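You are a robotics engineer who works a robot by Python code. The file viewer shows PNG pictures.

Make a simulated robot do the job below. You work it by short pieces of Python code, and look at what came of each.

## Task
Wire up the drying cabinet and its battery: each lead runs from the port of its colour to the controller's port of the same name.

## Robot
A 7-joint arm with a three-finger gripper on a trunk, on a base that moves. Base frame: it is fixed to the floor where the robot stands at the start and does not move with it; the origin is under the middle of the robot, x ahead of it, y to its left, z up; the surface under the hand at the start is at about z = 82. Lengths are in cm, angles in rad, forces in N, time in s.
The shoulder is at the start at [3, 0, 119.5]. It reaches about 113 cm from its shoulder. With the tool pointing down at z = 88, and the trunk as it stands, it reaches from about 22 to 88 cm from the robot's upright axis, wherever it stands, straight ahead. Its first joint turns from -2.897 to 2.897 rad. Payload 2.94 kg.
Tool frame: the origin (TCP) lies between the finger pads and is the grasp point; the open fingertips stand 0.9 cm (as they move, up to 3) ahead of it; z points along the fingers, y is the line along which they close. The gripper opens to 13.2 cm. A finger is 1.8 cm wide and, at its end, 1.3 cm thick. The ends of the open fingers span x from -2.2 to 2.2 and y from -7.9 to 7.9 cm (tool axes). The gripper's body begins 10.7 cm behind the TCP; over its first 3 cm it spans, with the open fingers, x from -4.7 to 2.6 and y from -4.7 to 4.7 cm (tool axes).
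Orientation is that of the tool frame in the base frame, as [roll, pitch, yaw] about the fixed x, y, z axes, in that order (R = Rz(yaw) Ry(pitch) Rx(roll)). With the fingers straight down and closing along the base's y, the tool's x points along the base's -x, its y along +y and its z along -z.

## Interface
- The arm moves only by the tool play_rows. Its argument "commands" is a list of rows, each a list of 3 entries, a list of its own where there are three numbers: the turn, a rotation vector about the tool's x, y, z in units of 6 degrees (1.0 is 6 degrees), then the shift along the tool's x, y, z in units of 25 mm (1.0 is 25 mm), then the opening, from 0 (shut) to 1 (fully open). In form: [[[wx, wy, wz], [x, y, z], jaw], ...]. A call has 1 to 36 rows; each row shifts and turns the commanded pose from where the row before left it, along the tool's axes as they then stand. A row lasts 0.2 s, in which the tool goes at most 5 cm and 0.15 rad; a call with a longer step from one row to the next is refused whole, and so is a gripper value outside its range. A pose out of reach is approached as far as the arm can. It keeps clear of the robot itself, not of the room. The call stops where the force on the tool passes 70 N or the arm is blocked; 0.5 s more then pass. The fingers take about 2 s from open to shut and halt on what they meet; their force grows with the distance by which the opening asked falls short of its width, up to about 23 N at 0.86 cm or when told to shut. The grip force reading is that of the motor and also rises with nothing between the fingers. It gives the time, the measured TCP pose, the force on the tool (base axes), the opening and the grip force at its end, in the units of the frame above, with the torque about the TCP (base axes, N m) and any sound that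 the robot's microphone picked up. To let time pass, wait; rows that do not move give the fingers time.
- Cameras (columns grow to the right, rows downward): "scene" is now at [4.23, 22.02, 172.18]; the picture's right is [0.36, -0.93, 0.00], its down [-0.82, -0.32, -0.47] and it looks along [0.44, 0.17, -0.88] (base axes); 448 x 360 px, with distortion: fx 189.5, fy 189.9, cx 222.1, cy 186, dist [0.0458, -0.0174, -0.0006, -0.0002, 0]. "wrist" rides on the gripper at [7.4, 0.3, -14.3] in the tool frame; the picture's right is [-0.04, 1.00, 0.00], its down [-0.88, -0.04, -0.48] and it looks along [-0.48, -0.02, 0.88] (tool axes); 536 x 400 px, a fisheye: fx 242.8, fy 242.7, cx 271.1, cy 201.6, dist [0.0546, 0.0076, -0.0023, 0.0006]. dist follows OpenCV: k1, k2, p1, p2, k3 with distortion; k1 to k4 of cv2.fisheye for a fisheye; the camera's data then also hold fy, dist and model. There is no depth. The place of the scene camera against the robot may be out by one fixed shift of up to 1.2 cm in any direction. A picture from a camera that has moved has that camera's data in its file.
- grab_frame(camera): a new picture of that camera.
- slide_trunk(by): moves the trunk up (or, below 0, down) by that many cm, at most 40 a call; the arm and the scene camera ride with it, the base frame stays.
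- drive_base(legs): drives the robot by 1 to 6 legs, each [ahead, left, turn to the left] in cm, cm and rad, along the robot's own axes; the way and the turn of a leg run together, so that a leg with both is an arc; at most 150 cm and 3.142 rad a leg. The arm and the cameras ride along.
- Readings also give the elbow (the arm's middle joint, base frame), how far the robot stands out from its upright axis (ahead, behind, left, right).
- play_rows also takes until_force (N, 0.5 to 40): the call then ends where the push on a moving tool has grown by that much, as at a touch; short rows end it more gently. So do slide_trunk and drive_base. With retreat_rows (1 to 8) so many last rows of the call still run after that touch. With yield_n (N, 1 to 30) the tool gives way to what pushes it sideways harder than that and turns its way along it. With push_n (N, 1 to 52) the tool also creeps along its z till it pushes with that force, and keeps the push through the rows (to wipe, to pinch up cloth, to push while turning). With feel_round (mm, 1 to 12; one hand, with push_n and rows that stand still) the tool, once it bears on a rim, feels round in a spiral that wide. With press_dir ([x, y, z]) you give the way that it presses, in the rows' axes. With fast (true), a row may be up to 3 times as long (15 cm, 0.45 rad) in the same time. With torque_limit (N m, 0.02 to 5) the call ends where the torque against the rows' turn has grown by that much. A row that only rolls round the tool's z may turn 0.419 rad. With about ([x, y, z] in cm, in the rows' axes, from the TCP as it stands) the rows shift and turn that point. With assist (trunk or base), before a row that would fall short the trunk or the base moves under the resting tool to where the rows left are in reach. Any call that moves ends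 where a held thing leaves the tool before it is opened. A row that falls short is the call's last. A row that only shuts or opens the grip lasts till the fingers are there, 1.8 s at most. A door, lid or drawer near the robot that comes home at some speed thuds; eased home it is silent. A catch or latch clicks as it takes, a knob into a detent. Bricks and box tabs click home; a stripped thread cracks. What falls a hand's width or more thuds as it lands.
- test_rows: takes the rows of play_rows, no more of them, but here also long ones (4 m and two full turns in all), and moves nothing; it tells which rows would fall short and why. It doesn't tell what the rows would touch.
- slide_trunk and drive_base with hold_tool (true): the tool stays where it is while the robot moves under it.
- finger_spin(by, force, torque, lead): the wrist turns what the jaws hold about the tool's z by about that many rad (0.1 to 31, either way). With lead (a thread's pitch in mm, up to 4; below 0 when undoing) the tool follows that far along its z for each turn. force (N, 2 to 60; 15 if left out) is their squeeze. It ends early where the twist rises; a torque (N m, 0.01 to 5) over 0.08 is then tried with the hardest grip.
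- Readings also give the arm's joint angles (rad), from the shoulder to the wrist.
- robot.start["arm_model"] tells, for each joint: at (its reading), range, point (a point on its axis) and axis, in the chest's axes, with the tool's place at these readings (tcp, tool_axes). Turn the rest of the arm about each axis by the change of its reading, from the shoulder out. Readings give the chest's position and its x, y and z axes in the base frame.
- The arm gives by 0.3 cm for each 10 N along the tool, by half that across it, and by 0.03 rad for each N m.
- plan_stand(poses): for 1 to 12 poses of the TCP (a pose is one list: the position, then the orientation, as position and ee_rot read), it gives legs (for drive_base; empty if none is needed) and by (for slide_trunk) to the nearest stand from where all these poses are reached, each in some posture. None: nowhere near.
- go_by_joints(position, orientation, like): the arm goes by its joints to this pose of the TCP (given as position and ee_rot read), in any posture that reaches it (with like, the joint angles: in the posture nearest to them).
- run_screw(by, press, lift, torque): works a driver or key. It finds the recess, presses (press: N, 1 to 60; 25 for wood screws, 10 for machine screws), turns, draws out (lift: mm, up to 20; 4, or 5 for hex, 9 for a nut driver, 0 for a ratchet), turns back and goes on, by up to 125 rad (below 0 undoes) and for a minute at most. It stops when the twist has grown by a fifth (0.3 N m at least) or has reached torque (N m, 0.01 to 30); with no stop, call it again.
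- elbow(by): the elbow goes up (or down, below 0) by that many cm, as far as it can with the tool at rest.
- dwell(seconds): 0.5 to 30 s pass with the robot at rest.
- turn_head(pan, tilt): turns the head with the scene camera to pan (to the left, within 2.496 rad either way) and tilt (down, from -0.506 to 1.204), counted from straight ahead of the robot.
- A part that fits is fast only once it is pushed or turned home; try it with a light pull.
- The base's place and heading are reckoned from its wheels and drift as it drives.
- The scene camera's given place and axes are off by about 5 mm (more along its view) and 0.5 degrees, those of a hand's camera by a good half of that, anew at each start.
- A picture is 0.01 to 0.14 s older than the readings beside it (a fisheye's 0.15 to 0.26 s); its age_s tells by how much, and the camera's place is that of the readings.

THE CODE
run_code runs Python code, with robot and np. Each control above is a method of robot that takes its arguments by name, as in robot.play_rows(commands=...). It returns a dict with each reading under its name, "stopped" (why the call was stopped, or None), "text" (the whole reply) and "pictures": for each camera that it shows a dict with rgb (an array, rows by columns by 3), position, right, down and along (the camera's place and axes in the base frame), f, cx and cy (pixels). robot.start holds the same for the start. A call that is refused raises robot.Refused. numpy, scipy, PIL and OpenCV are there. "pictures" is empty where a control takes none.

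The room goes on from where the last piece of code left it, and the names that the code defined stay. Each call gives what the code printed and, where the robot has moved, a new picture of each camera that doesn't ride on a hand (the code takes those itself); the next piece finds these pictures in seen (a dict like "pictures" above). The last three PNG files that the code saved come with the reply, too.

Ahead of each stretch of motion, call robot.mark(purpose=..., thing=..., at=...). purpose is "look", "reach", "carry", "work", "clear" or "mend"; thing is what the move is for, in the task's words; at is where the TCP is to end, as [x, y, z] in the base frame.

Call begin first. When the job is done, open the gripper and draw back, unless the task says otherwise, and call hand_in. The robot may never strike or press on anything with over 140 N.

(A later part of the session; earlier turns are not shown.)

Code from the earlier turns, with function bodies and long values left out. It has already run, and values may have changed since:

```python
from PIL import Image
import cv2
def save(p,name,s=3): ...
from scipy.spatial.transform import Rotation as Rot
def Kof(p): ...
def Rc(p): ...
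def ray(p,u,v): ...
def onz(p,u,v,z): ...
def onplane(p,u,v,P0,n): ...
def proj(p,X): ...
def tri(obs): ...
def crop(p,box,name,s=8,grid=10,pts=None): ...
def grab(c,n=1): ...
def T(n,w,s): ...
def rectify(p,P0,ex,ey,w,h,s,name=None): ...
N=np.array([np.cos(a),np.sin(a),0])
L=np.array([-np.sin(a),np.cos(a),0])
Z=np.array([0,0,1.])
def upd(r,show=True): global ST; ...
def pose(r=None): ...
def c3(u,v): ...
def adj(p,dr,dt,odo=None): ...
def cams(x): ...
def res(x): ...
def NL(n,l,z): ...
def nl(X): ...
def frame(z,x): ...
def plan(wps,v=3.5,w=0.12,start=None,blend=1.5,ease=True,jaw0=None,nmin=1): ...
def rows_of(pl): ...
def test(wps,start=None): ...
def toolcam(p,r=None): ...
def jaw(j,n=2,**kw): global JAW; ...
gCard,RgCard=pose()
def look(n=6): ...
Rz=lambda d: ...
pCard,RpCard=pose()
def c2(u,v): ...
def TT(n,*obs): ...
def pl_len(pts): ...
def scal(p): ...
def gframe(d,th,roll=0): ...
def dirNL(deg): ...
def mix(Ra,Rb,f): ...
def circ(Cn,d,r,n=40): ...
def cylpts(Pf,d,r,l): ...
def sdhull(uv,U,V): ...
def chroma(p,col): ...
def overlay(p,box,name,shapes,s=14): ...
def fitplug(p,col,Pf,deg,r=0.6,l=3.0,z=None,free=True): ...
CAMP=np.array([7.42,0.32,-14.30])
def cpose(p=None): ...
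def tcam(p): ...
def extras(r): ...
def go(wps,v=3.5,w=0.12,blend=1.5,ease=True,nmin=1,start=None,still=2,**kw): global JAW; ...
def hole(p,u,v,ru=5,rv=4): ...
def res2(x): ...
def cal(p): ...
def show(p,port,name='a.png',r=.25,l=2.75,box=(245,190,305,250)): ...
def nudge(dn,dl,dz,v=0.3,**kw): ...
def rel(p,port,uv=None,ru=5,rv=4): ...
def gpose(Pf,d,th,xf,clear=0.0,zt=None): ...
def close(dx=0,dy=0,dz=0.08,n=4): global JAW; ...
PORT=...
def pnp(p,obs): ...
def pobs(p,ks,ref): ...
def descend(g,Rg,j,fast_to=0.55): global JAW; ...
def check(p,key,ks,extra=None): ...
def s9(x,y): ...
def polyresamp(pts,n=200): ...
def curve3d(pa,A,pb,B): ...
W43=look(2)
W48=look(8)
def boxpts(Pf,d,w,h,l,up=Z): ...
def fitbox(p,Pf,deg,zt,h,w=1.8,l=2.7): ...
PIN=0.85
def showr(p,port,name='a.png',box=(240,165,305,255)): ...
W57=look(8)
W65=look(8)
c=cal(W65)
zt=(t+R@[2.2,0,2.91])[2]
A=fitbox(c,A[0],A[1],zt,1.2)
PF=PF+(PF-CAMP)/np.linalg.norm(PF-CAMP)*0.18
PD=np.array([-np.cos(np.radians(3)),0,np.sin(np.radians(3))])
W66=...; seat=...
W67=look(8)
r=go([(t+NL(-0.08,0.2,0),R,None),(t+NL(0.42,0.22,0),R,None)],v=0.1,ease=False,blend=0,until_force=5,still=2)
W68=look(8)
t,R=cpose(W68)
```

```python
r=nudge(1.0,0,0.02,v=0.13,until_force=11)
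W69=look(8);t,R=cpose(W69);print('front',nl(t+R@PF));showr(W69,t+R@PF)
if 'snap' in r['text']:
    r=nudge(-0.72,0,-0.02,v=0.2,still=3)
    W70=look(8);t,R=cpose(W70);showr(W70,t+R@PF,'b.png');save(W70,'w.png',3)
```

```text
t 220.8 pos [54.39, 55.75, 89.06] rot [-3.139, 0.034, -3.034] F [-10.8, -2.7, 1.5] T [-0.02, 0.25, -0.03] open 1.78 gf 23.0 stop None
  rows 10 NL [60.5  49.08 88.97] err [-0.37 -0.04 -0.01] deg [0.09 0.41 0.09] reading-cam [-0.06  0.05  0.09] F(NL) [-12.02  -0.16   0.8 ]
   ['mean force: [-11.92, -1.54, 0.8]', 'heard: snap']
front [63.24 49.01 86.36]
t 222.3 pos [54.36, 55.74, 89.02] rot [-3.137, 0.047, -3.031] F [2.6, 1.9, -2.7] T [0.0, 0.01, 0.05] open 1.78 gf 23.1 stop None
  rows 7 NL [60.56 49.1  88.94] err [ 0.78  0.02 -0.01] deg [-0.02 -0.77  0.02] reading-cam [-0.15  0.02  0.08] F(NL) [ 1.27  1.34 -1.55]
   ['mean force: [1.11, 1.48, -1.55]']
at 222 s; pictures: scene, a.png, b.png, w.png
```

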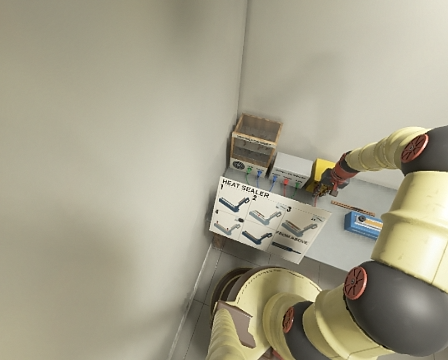

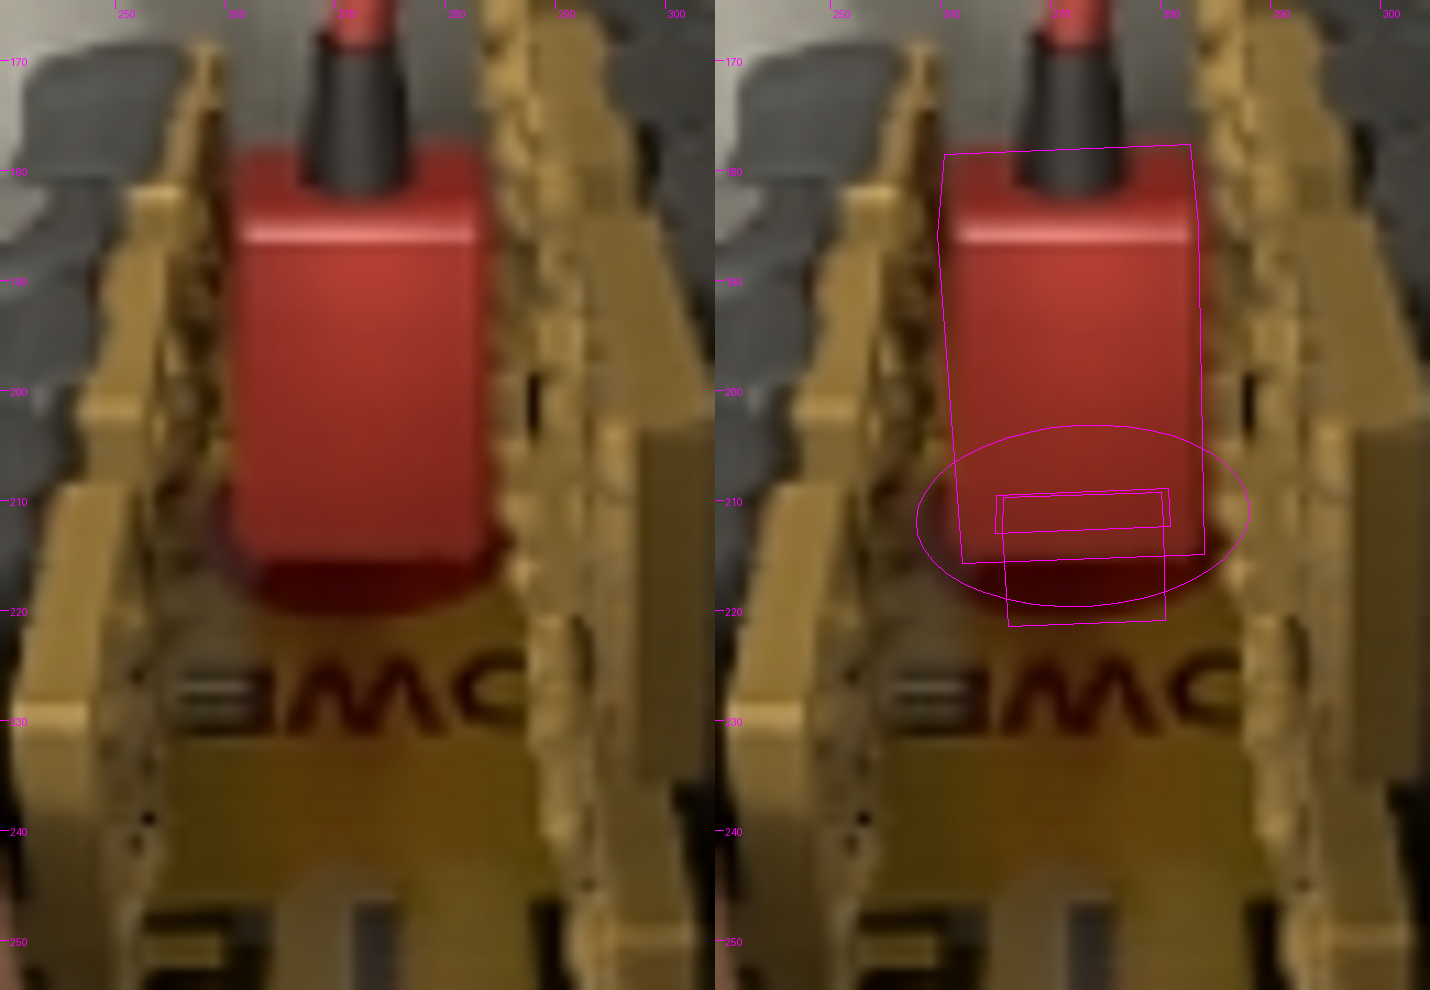

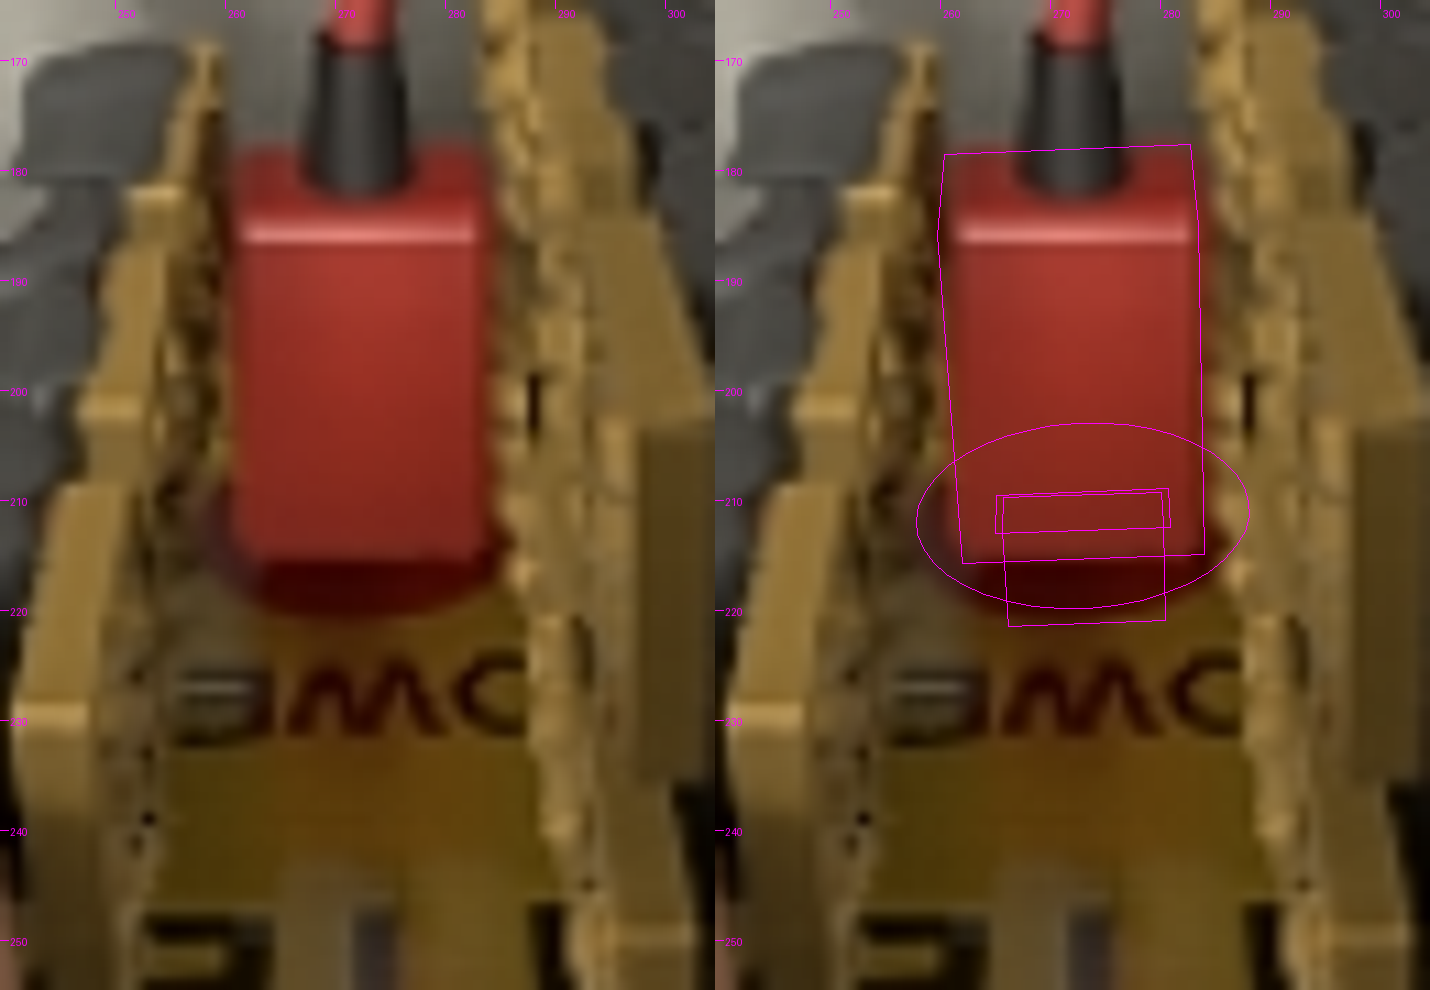

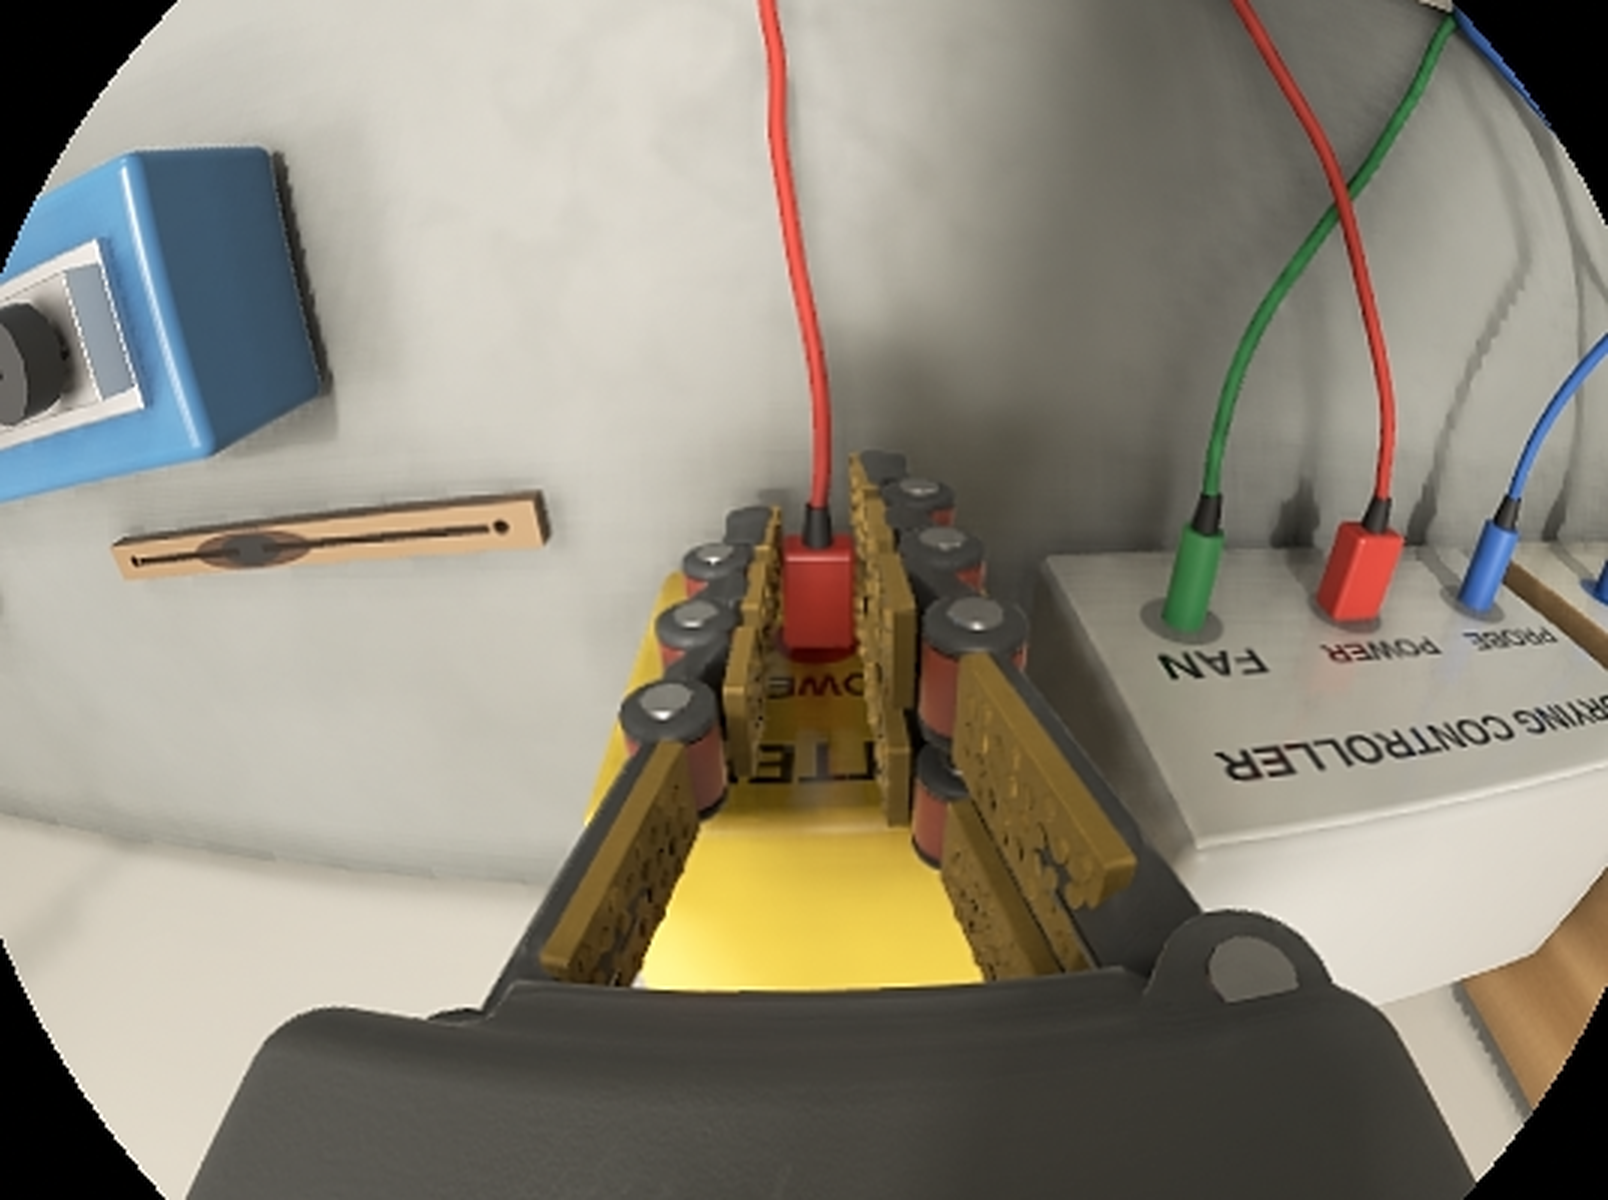

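```python
ims=[]
for p,zz in [(W57,86.3),(W48,86.32),(W66,86.4),(W43,86.35)]:
    im=rectify(cal(p),NL(65,89,zz),-L,-N,34,7,42)
    for n_ in (63.2,60.6): cv2.line(im,(0,int((65-n_)*42)),(im.shape[1],int((65-n_)*42)),(255,0,255),1)
    ims.append(im)
Image.fromarray(np.vstack(ims)).save('a.png')
```

```text
at 222 s; pictures: a.png
```

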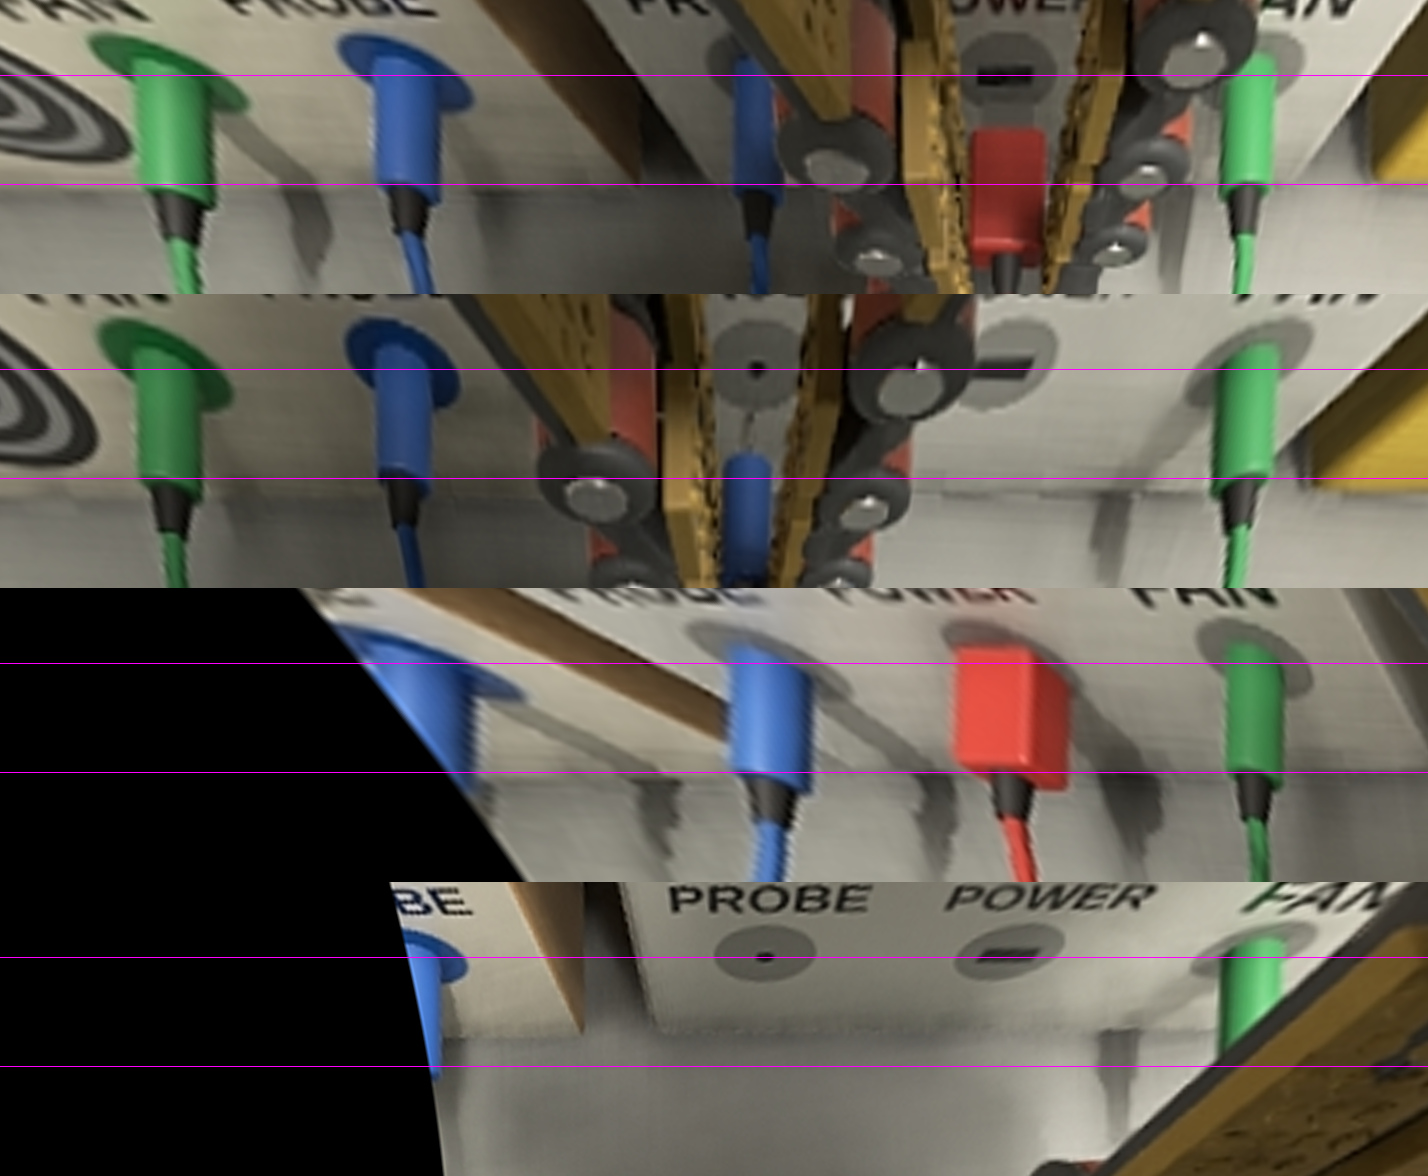

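```python
t,R=cpose()
pre=pCard-RpCard[:,2]*9
wp=[(t+NL(-1.0,0,3),None,None),(NL(58,49.5,99),None,None),(NL(54,57,113),mix(R,RpCard,.5),None),(pre+NL(1.2,-2,2),RpCard,None),(pre,RpCard,0.22)]
test(wp)
robot.mark(purpose='clear',thing='red plug in the battery POWER port',at=wp[0][0].tolist())
r=jaw(0.22,1)
robot.mark(purpose='reach',thing='card that was moved aside',at=pCard.tolist())
r=go(wp,v=3.3,blend=0.9,still=3)
W71=look(6);save(W71,'w.png',3)
```

```text
every row is in reach
t 223.3 pos [54.22, 55.67, 89.03] rot [-3.137, 0.045, -3.031] F [-0.1, -0.6, -0.9] T [0.02, 0.0, -0.01] open 2.87 gf 0.1 stop None
t 228.3 pos [35.66, 76.9, 114.42] rot [2.612, -0.005, -1.459] F [-0.5, -0.5, -1.1] T [0.02, 0.0, 0.01] open 2.87 gf 0.1 stop None
  rows 23 NL [ 44.3   72.36 114.61] err [-0.07  0.21  0.04] deg [-0.09 -0.32 -0.13] reading-cam [-0.04 -0.06 -0.19] F(NL) [-0.26 -0.07  0.01]
   ['mean force: [-0.25, -0.1, 0.01]']
at 228 s; pictures: scene, w.png
```

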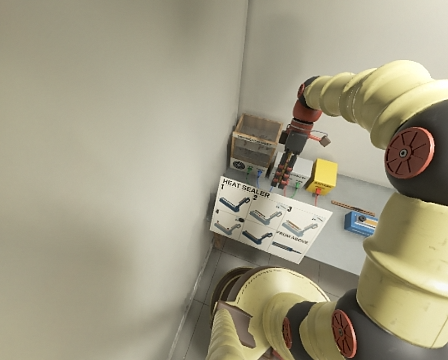

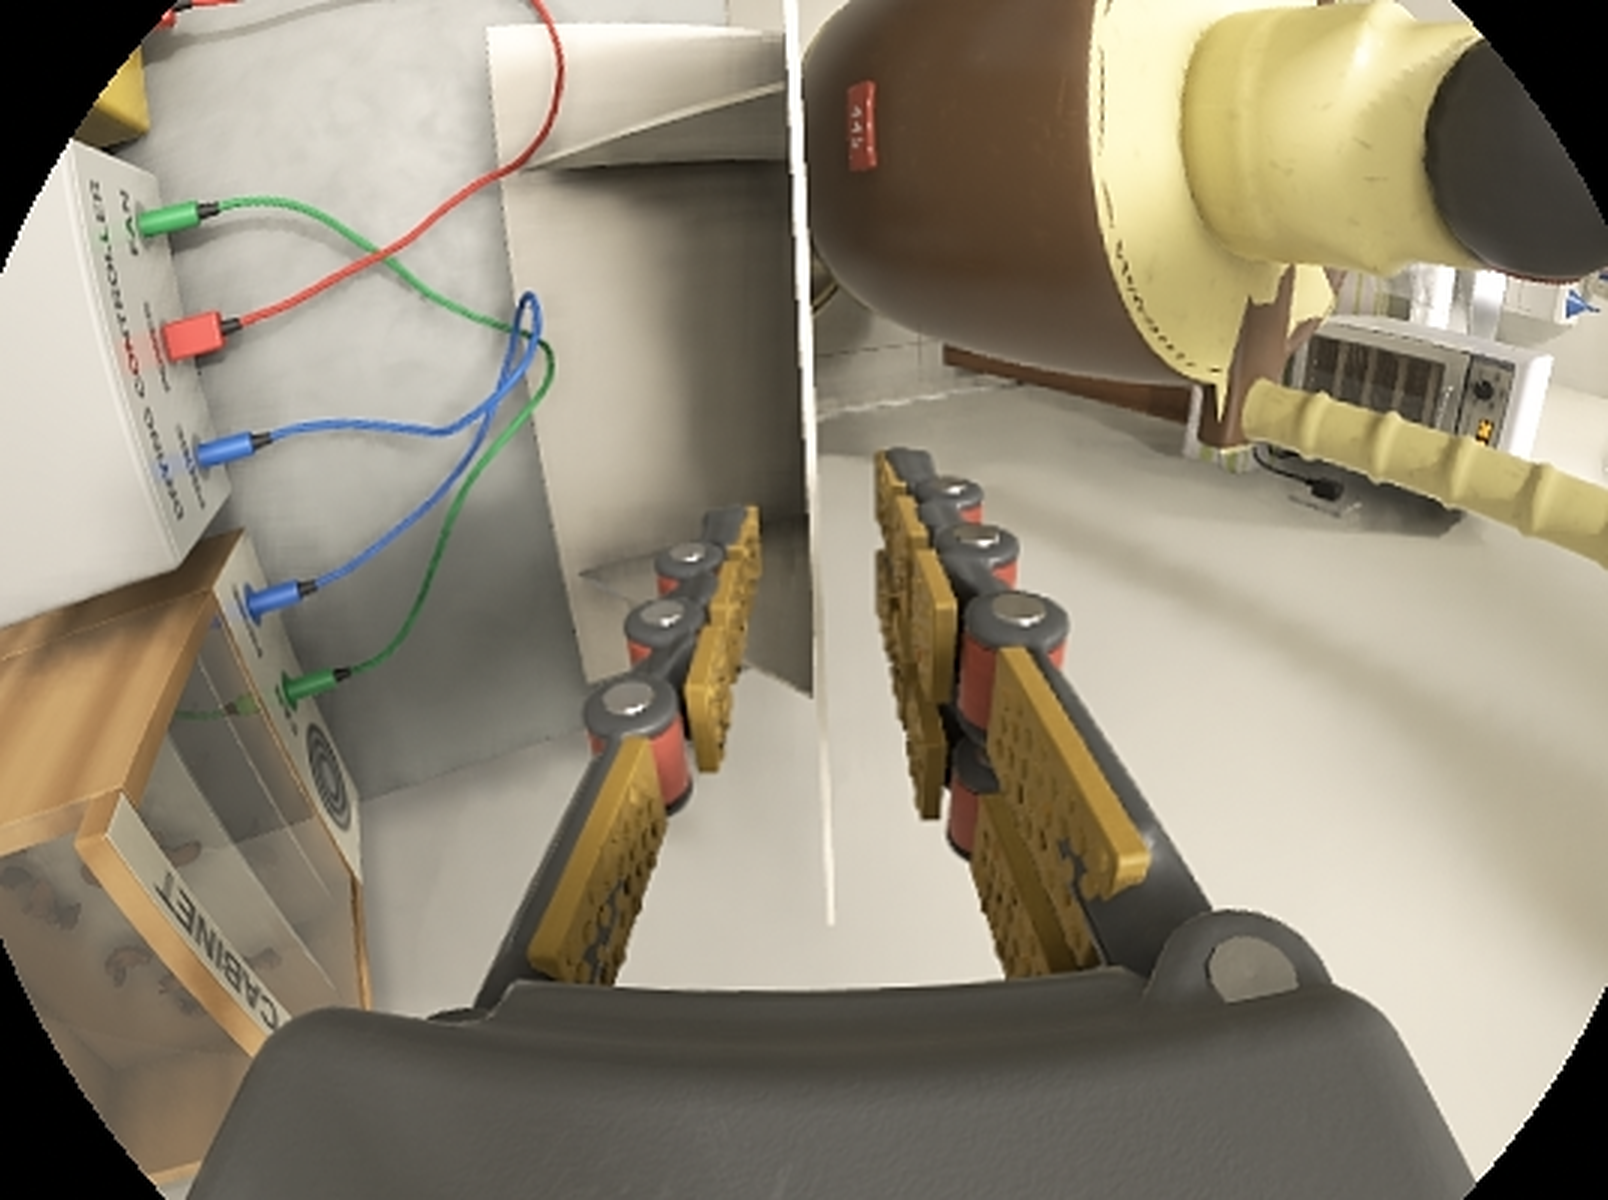

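```python
t,R=cpose(W71);c=cal(W71)
E_=np.array([R.T@(onz(c,*c3(*uv),108.65)-t) for uv in [(791,20),(801,250),(812,470),(823,750),(831,922)]]);print(E_)
tg=t+R@np.array([E_[-1,0]+20.9,E_[:,1].mean(),E_[2,2]+2.0]);print(nl(tg),nl(pCard))
r=go([(tg,R,0.14)],v=2.3,still=0)
r=jaw(0,3)
W72=look(3);save(W72,'w.png',2)
```

```text
[[ 13.12  -0.12   6.94]
 [  6.85  -0.14   6.88]
 [  0.51  -0.12   6.85]
 [-10.02  -0.18   6.73]
 [-20.26  -0.18   6.65]]
[ 39.95  71.68 106.91] [ 39.78  72.12 106.83]
t 230.5 pos [31.37, 75.78, 106.9] rot [2.606, -0.008, -1.46] F [0.3, 0.4, -1.2] T [0.02, 0.0, 0.0] open 1.85 gf 0.0 stop None
  rows 6 NL [ 39.99  71.73 106.98] err [0.03 0.05 0.07] deg [-0.08  0.2   0.1 ] reading-cam [-0.12 -0.06 -0.08] F(NL) [ 0.34  0.36 -1.2 ]
t 232.1 pos [31.36, 75.8, 106.88] rot [2.614, -0.005, -1.46] F [-0.3, 1.2, -0.1] T [0.0, -0.05, 0.01] open 0.31 gf 20.4 stop None
at 232 s; pictures: scene, w.png
```

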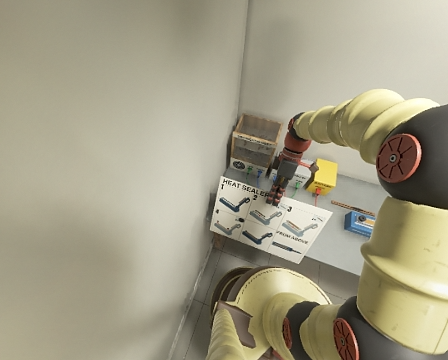

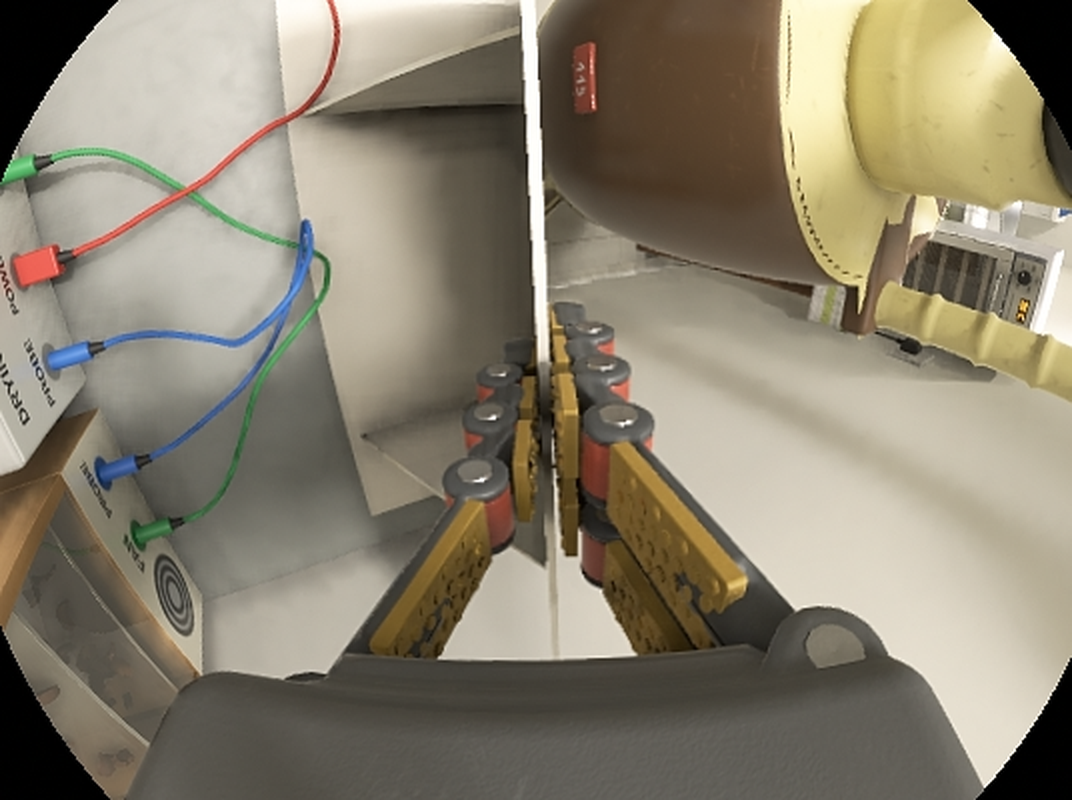

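```python
t,R=cpose(W72)
Rb=Rz(-8.1)@R;back=gCard+NL(-1.3,-0.3,0);back[2]=t[2]
robot.mark(purpose='carry',thing='card, back to its place',at=back.tolist())
r=go([(t+Z*0.8,R,None),(t+NL(1.2,-1.5,0.8),mix(R,Rb,.1),None),(back+NL(-5,1.0,0.7),mix(R,Rb,.7),None),(back+Z*0.6,Rb,None)],v=0.5,w=0.03,blend=1,ease=False,until_force=7,still=1)
W73=look(3);save(W73,'w.png',3)
```

```text
t 238.2 pos [41.2, 70.17, 107.61] rot [2.604, -0.002, -1.588] F [-0.9, 1.3, 1.5] T [0.07, 0.05, 0.03] open 0.31 gf 21.0 stop stopped in row 28: the force on the tool changed by as much as was asked; the commanded pose now lies on the row's line, as far along as the tool got
  rows 30 NL [ 49.04  64.99 107.61] err [-1.63  0.35  0.33] deg [0.1  0.75 0.57] reading-cam [-0.05 -0.02  0.  ] F(NL) [-0.74  1.39  1.5 ]
at 238 s; pictures: scene, w.png
```

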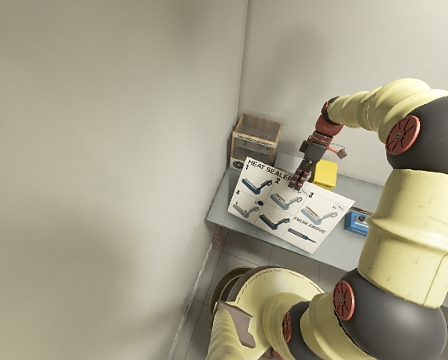

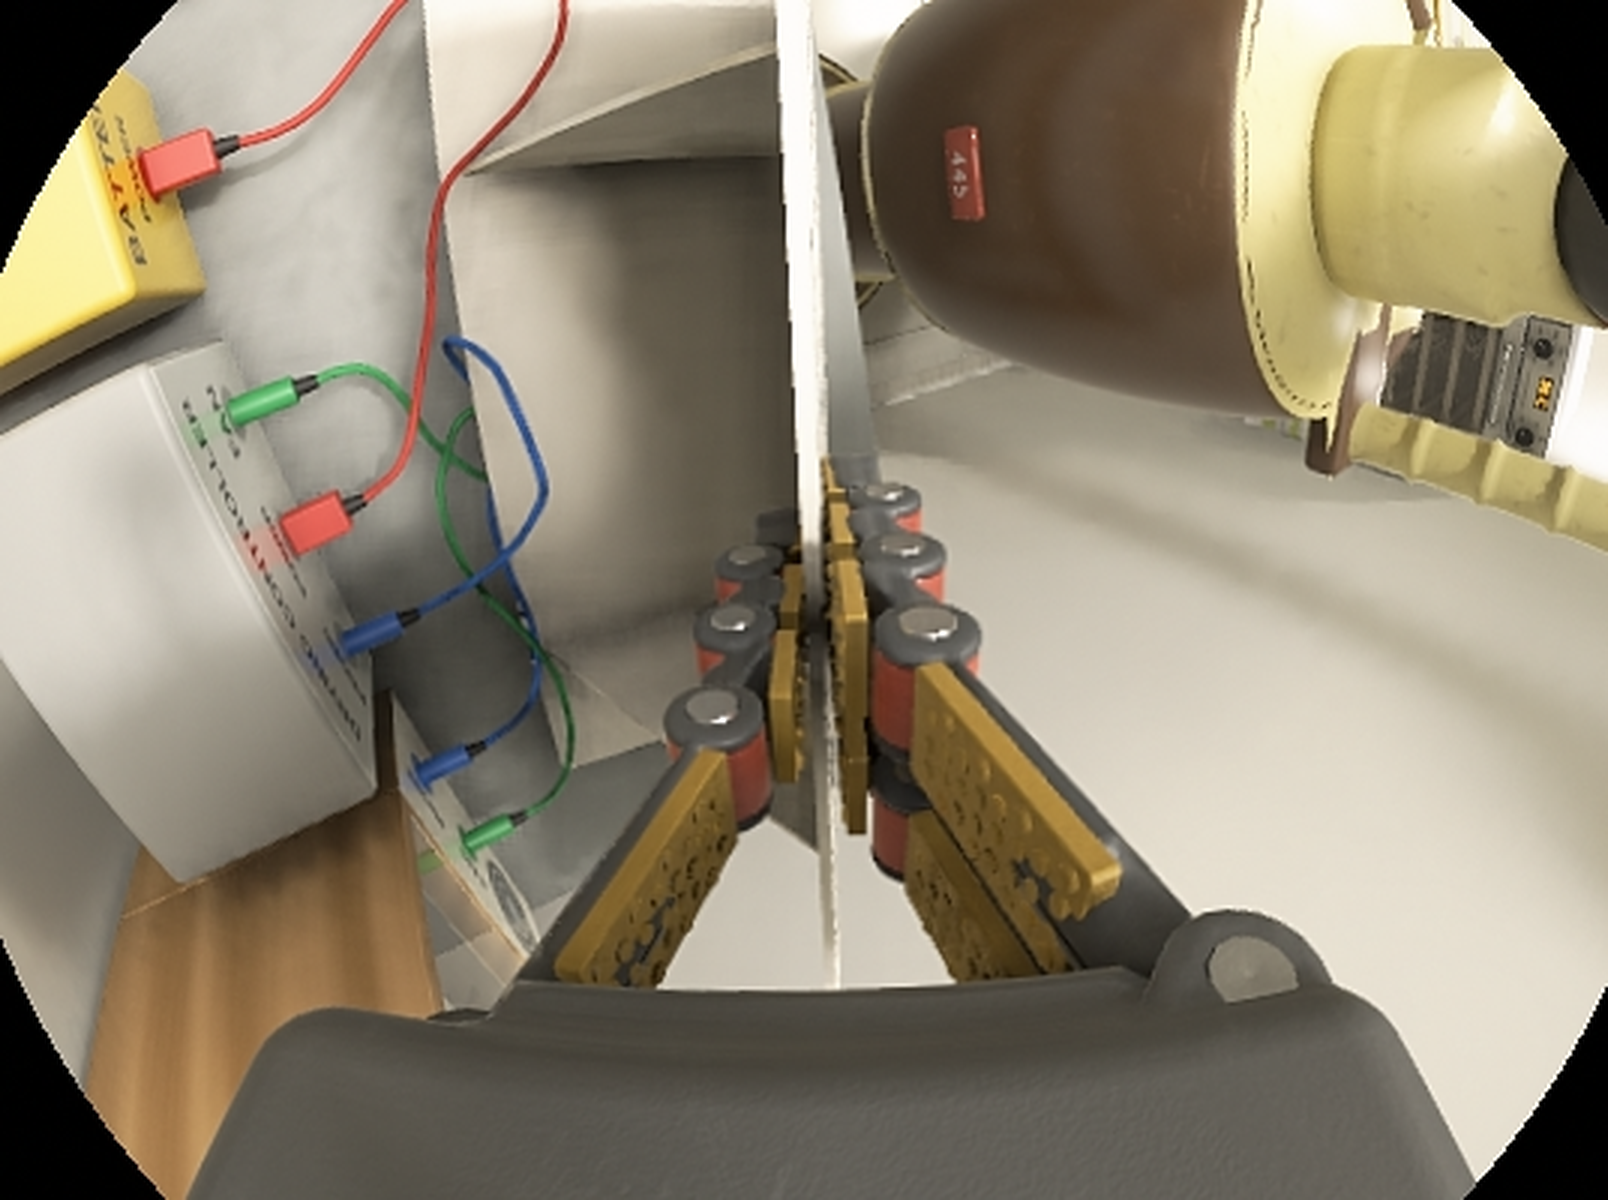

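```python
t,R=cpose(W73)
robot.mark(purpose='mend',thing='card, off the green cord',at=(t+NL(-5,0,0.3)).tolist())
r=go([(t+NL(-0.4,0,0.3),R,None),(t+NL(-5,0,0.3),R,None)],v=0.9,blend=0.6,still=3)
W74=look(3);save(W74,'w.png',3)
```

```text
t 240.4 pos [36.4, 69.66, 107.74] rot [2.614, -0.002, -1.596] F [-0.4, 0.3, -2.2] T [-0.02, -0.17, 0.02] open 0.31 gf 20.8 stop None
  rows 11 NL [ 44.17  65.09 107.77] err [ 0.13  0.1  -0.14] deg [-0.03 -0.53 -0.38] reading-cam [-0.01 -0.08 -0.03] F(NL) [-0.11 -0.01 -2.72]
   ['mean force: [-0.11, -0.02, -2.72]']
at 240 s; pictures: scene, w.png
```

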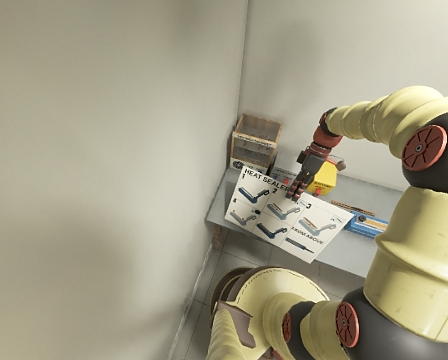

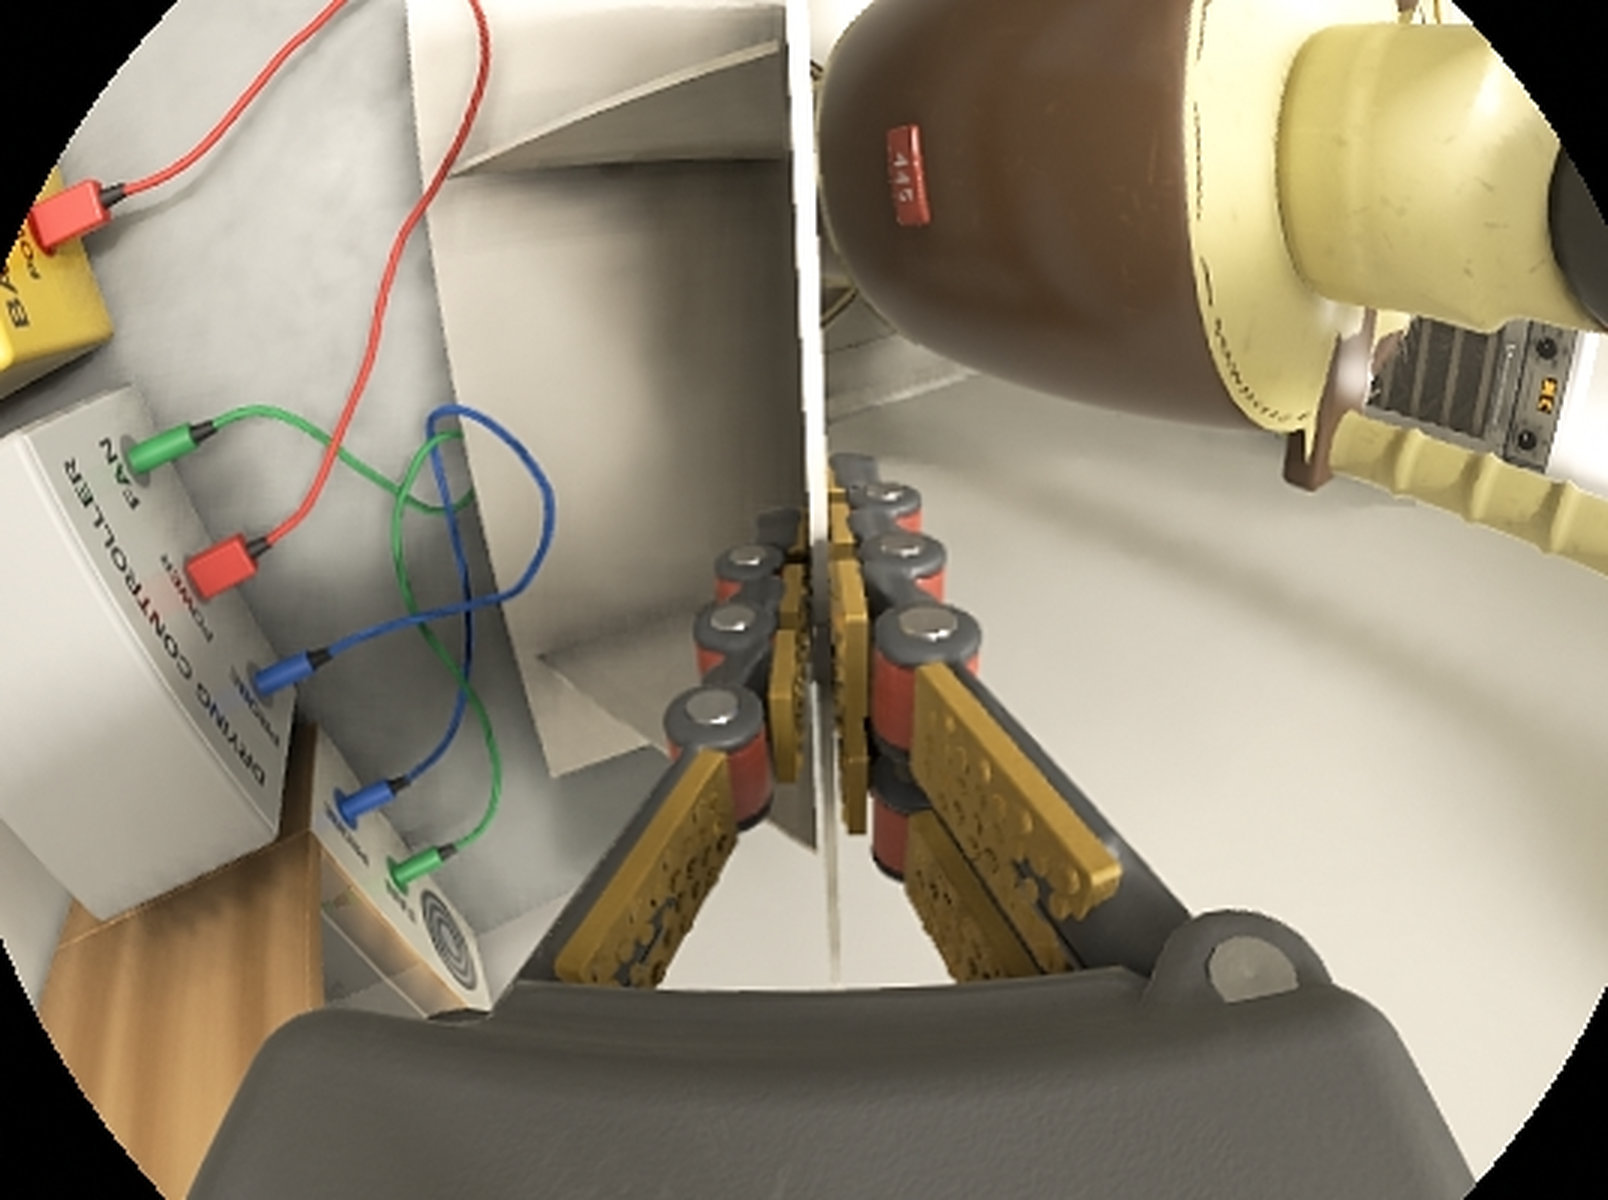

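```python
t,R=cpose(W74)
robot.mark(purpose='mend',thing='card, off the green cord',at=(t+NL(-2.6,0,-0.9)).tolist())
r=go([(t+NL(-2.6,0,-0.1),R,None)],v=0.9,blend=0.6,still=3)
W75=look(3);save(W75,'w.png',3)
```

```text
t 242.1 pos [33.7, 69.42, 107.66] rot [2.613, -0.002, -1.598] F [0.6, 0.1, -3.5] T [-0.04, -0.15, 0.0] open 0.31 gf 20.7 stop None
  rows 8 NL [ 41.5   65.02 107.68] err [-0.07 -0.07  0.01] deg [-0.1   0.06 -0.11] reading-cam [-0.04  0.07 -0.02] F(NL) [ 0.    0.29 -2.61]
   ['mean force: [-0.03, 0.29, -2.61]']
at 242 s; pictures: scene, w.png
```

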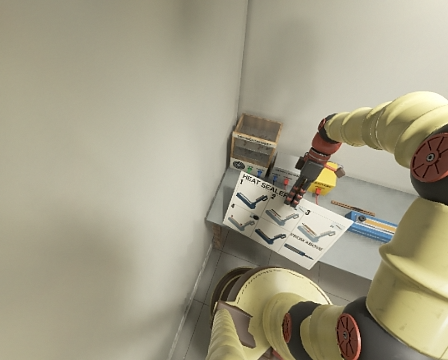

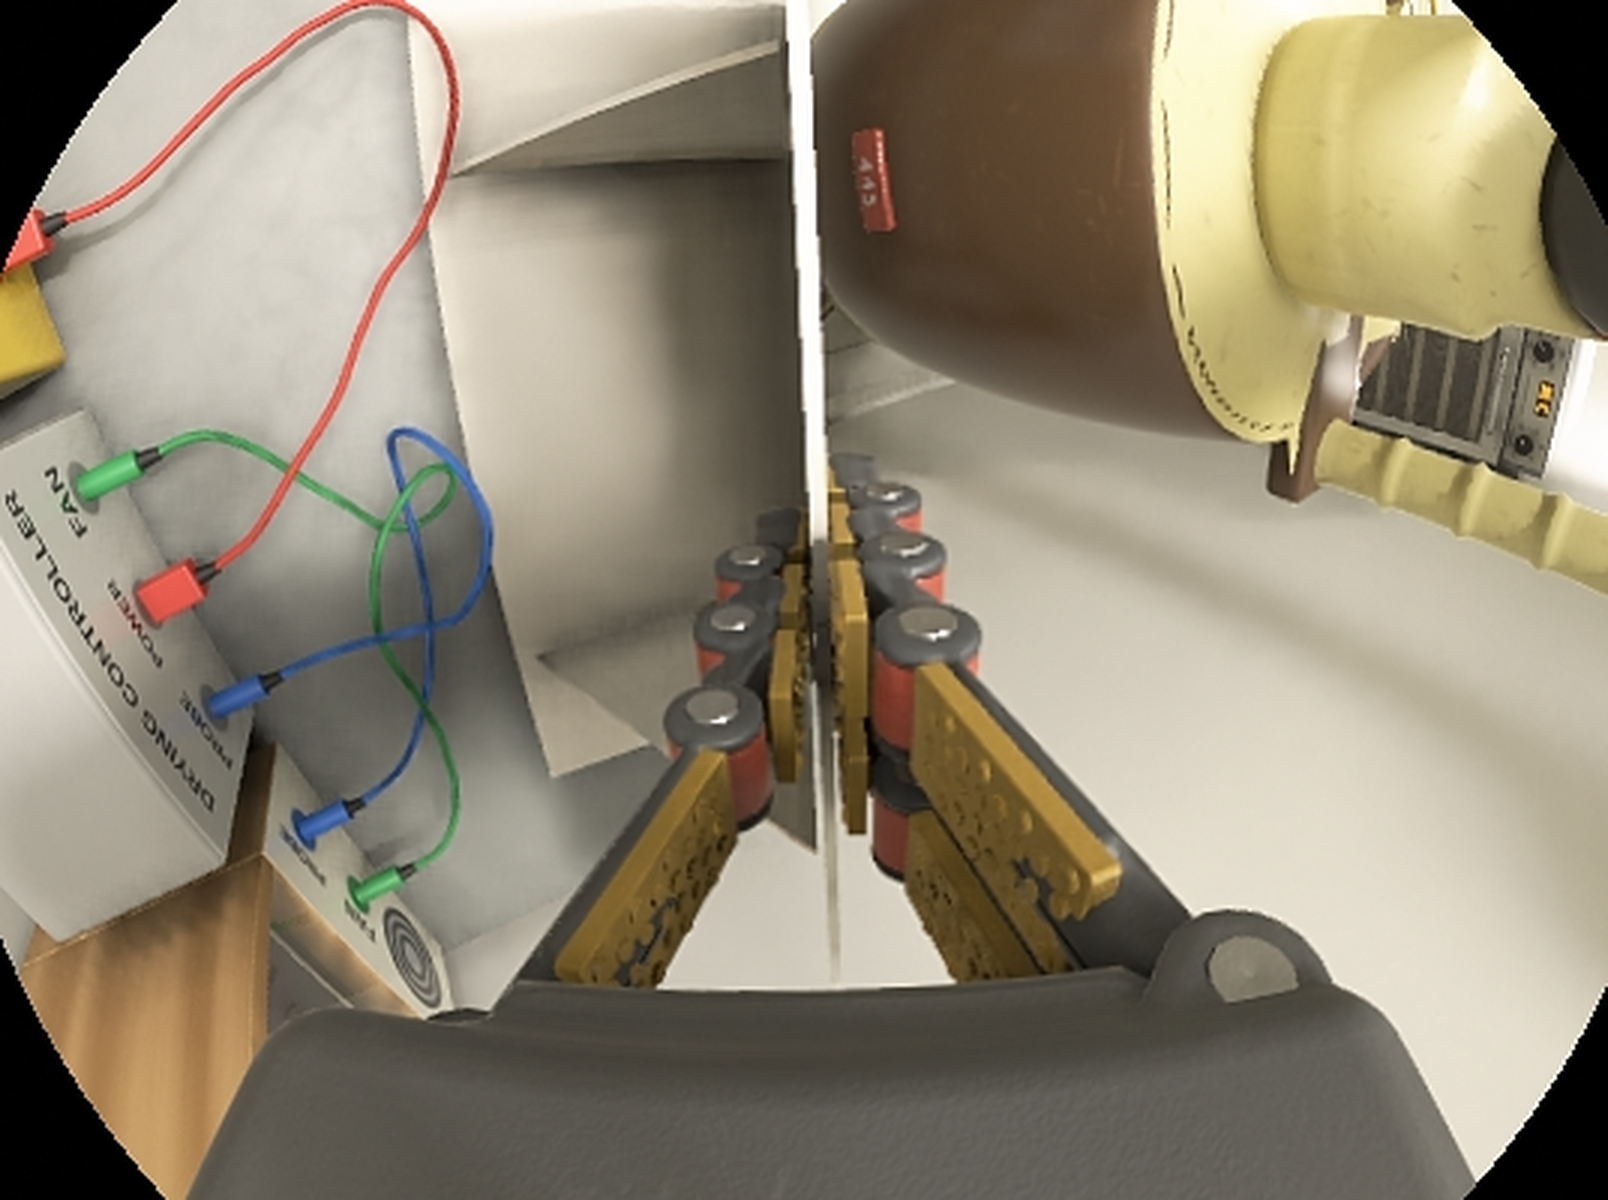

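```python
t,R=cpose(W75)
Rl=Rot.from_rotvec(-R[:,0]*np.radians(0.45)).as_matrix()@R
print(Rot.from_matrix(R).as_euler('xyz').round(3).tolist(),Rot.from_matrix(Rl).as_euler('xyz').round(3).tolist())
r=go([(t-Z*0.4,Rl,None),(t-Z*1.3,Rl,None)],v=0.13,ease=False,blend=0,until_force=3)
r=upd(robot.dwell(seconds=0.5));print(r['mean force'])
W76=look(3);save(W76,'w.png',2)
```

```text
[2.611, -0.005, -1.598] [2.603, -0.005, -1.598]
t 244.3 pos [33.7, 69.38, 106.87] rot [2.607, -0.006, -1.598] F [0.9, -0.8, -1.2] T [-0.01, -0.07, -0.01] open 0.31 gf 20.8 stop stopped in row 8: the force on the tool changed by as much as was asked; the commanded pose now lies on the row's line, as far along as the tool got
  rows 12 NL [ 41.55  64.94 106.86] err [ 0.05 -0.08  0.48] deg [-0.1  -0.12 -0.11] reading-cam [-0.1   0.11  0.01] F(NL) [ 0.8 -0.9 -1.2]
t 244.8 pos [33.8, 69.42, 106.92] rot [2.603, -0.006, -1.597] F [0.6, -0.9, -1.9] T [0.07, -0.07, 0.0] open 0.31 gf 20.5 stop None
[0.16, -0.3, -2.01]
at 245 s; pictures: scene, w.png
```

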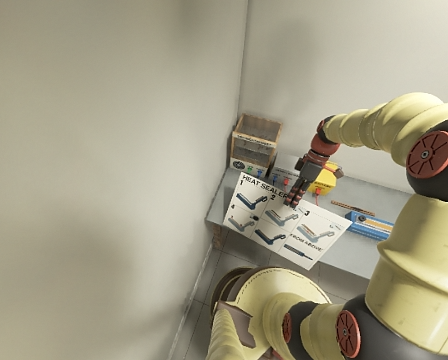

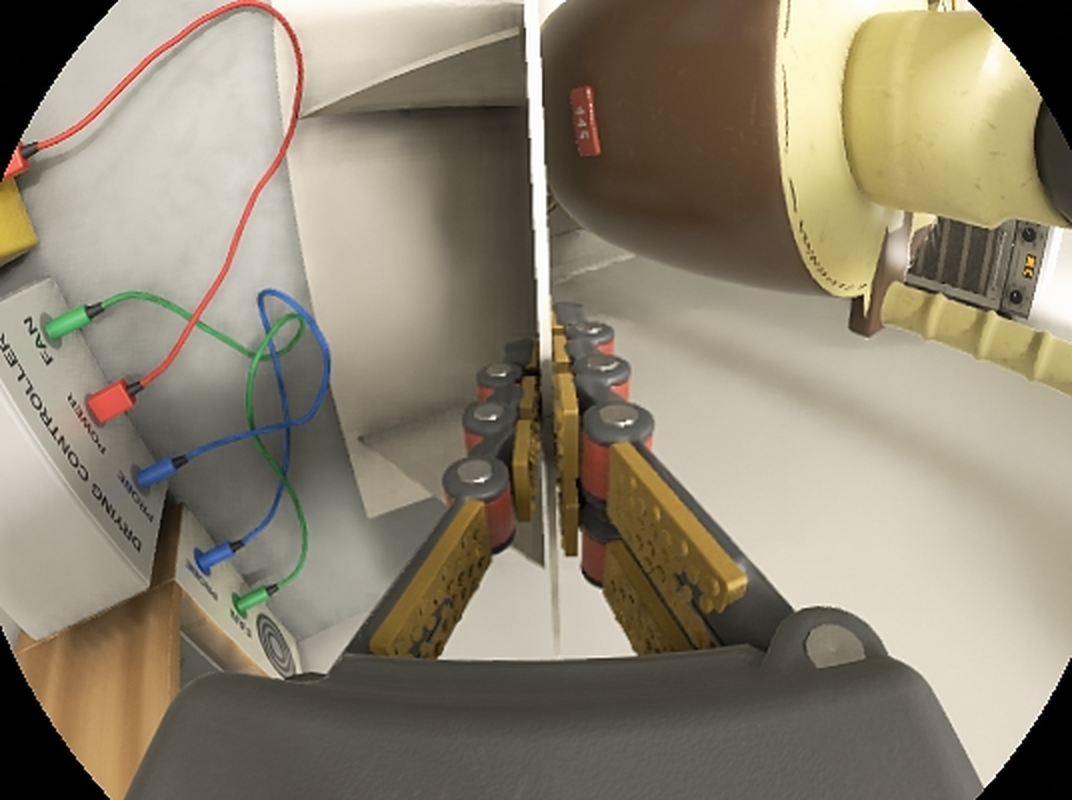

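```python
t,R=cpose(W76)
back=NL(50.2,64.75,t[2])
robot.mark(purpose='carry',thing='card, back to its place',at=back.tolist())
r=go([(t+NL(0.3,0,0.06),R,None),(t+NL(4.5,-0.1,0.04),R,None)],v=0.4,ease=False,blend=0,until_force=4,still=2)
W77=look(3);save(W77,'w.png',3)
```

```text
t 247.8 pos [38.34, 69.7, 106.96] rot [2.604, -0.009, -1.599] F [-0.5, 0.5, -3.3] T [0.0, -0.06, -0.01] open 0.31 gf 20.1 stop None
  rows 14 NL [ 46.    64.91 107.08] err [0.02 0.01 0.06] deg [-0.1  -0.02 -0.01] reading-cam [ 0.09 -0.08 -0.12] F(NL) [-0.04  0.61 -3.  ]
   ['mean force: [-0.11, 0.6, -3.0]']
at 248 s; pictures: scene, w.png
```

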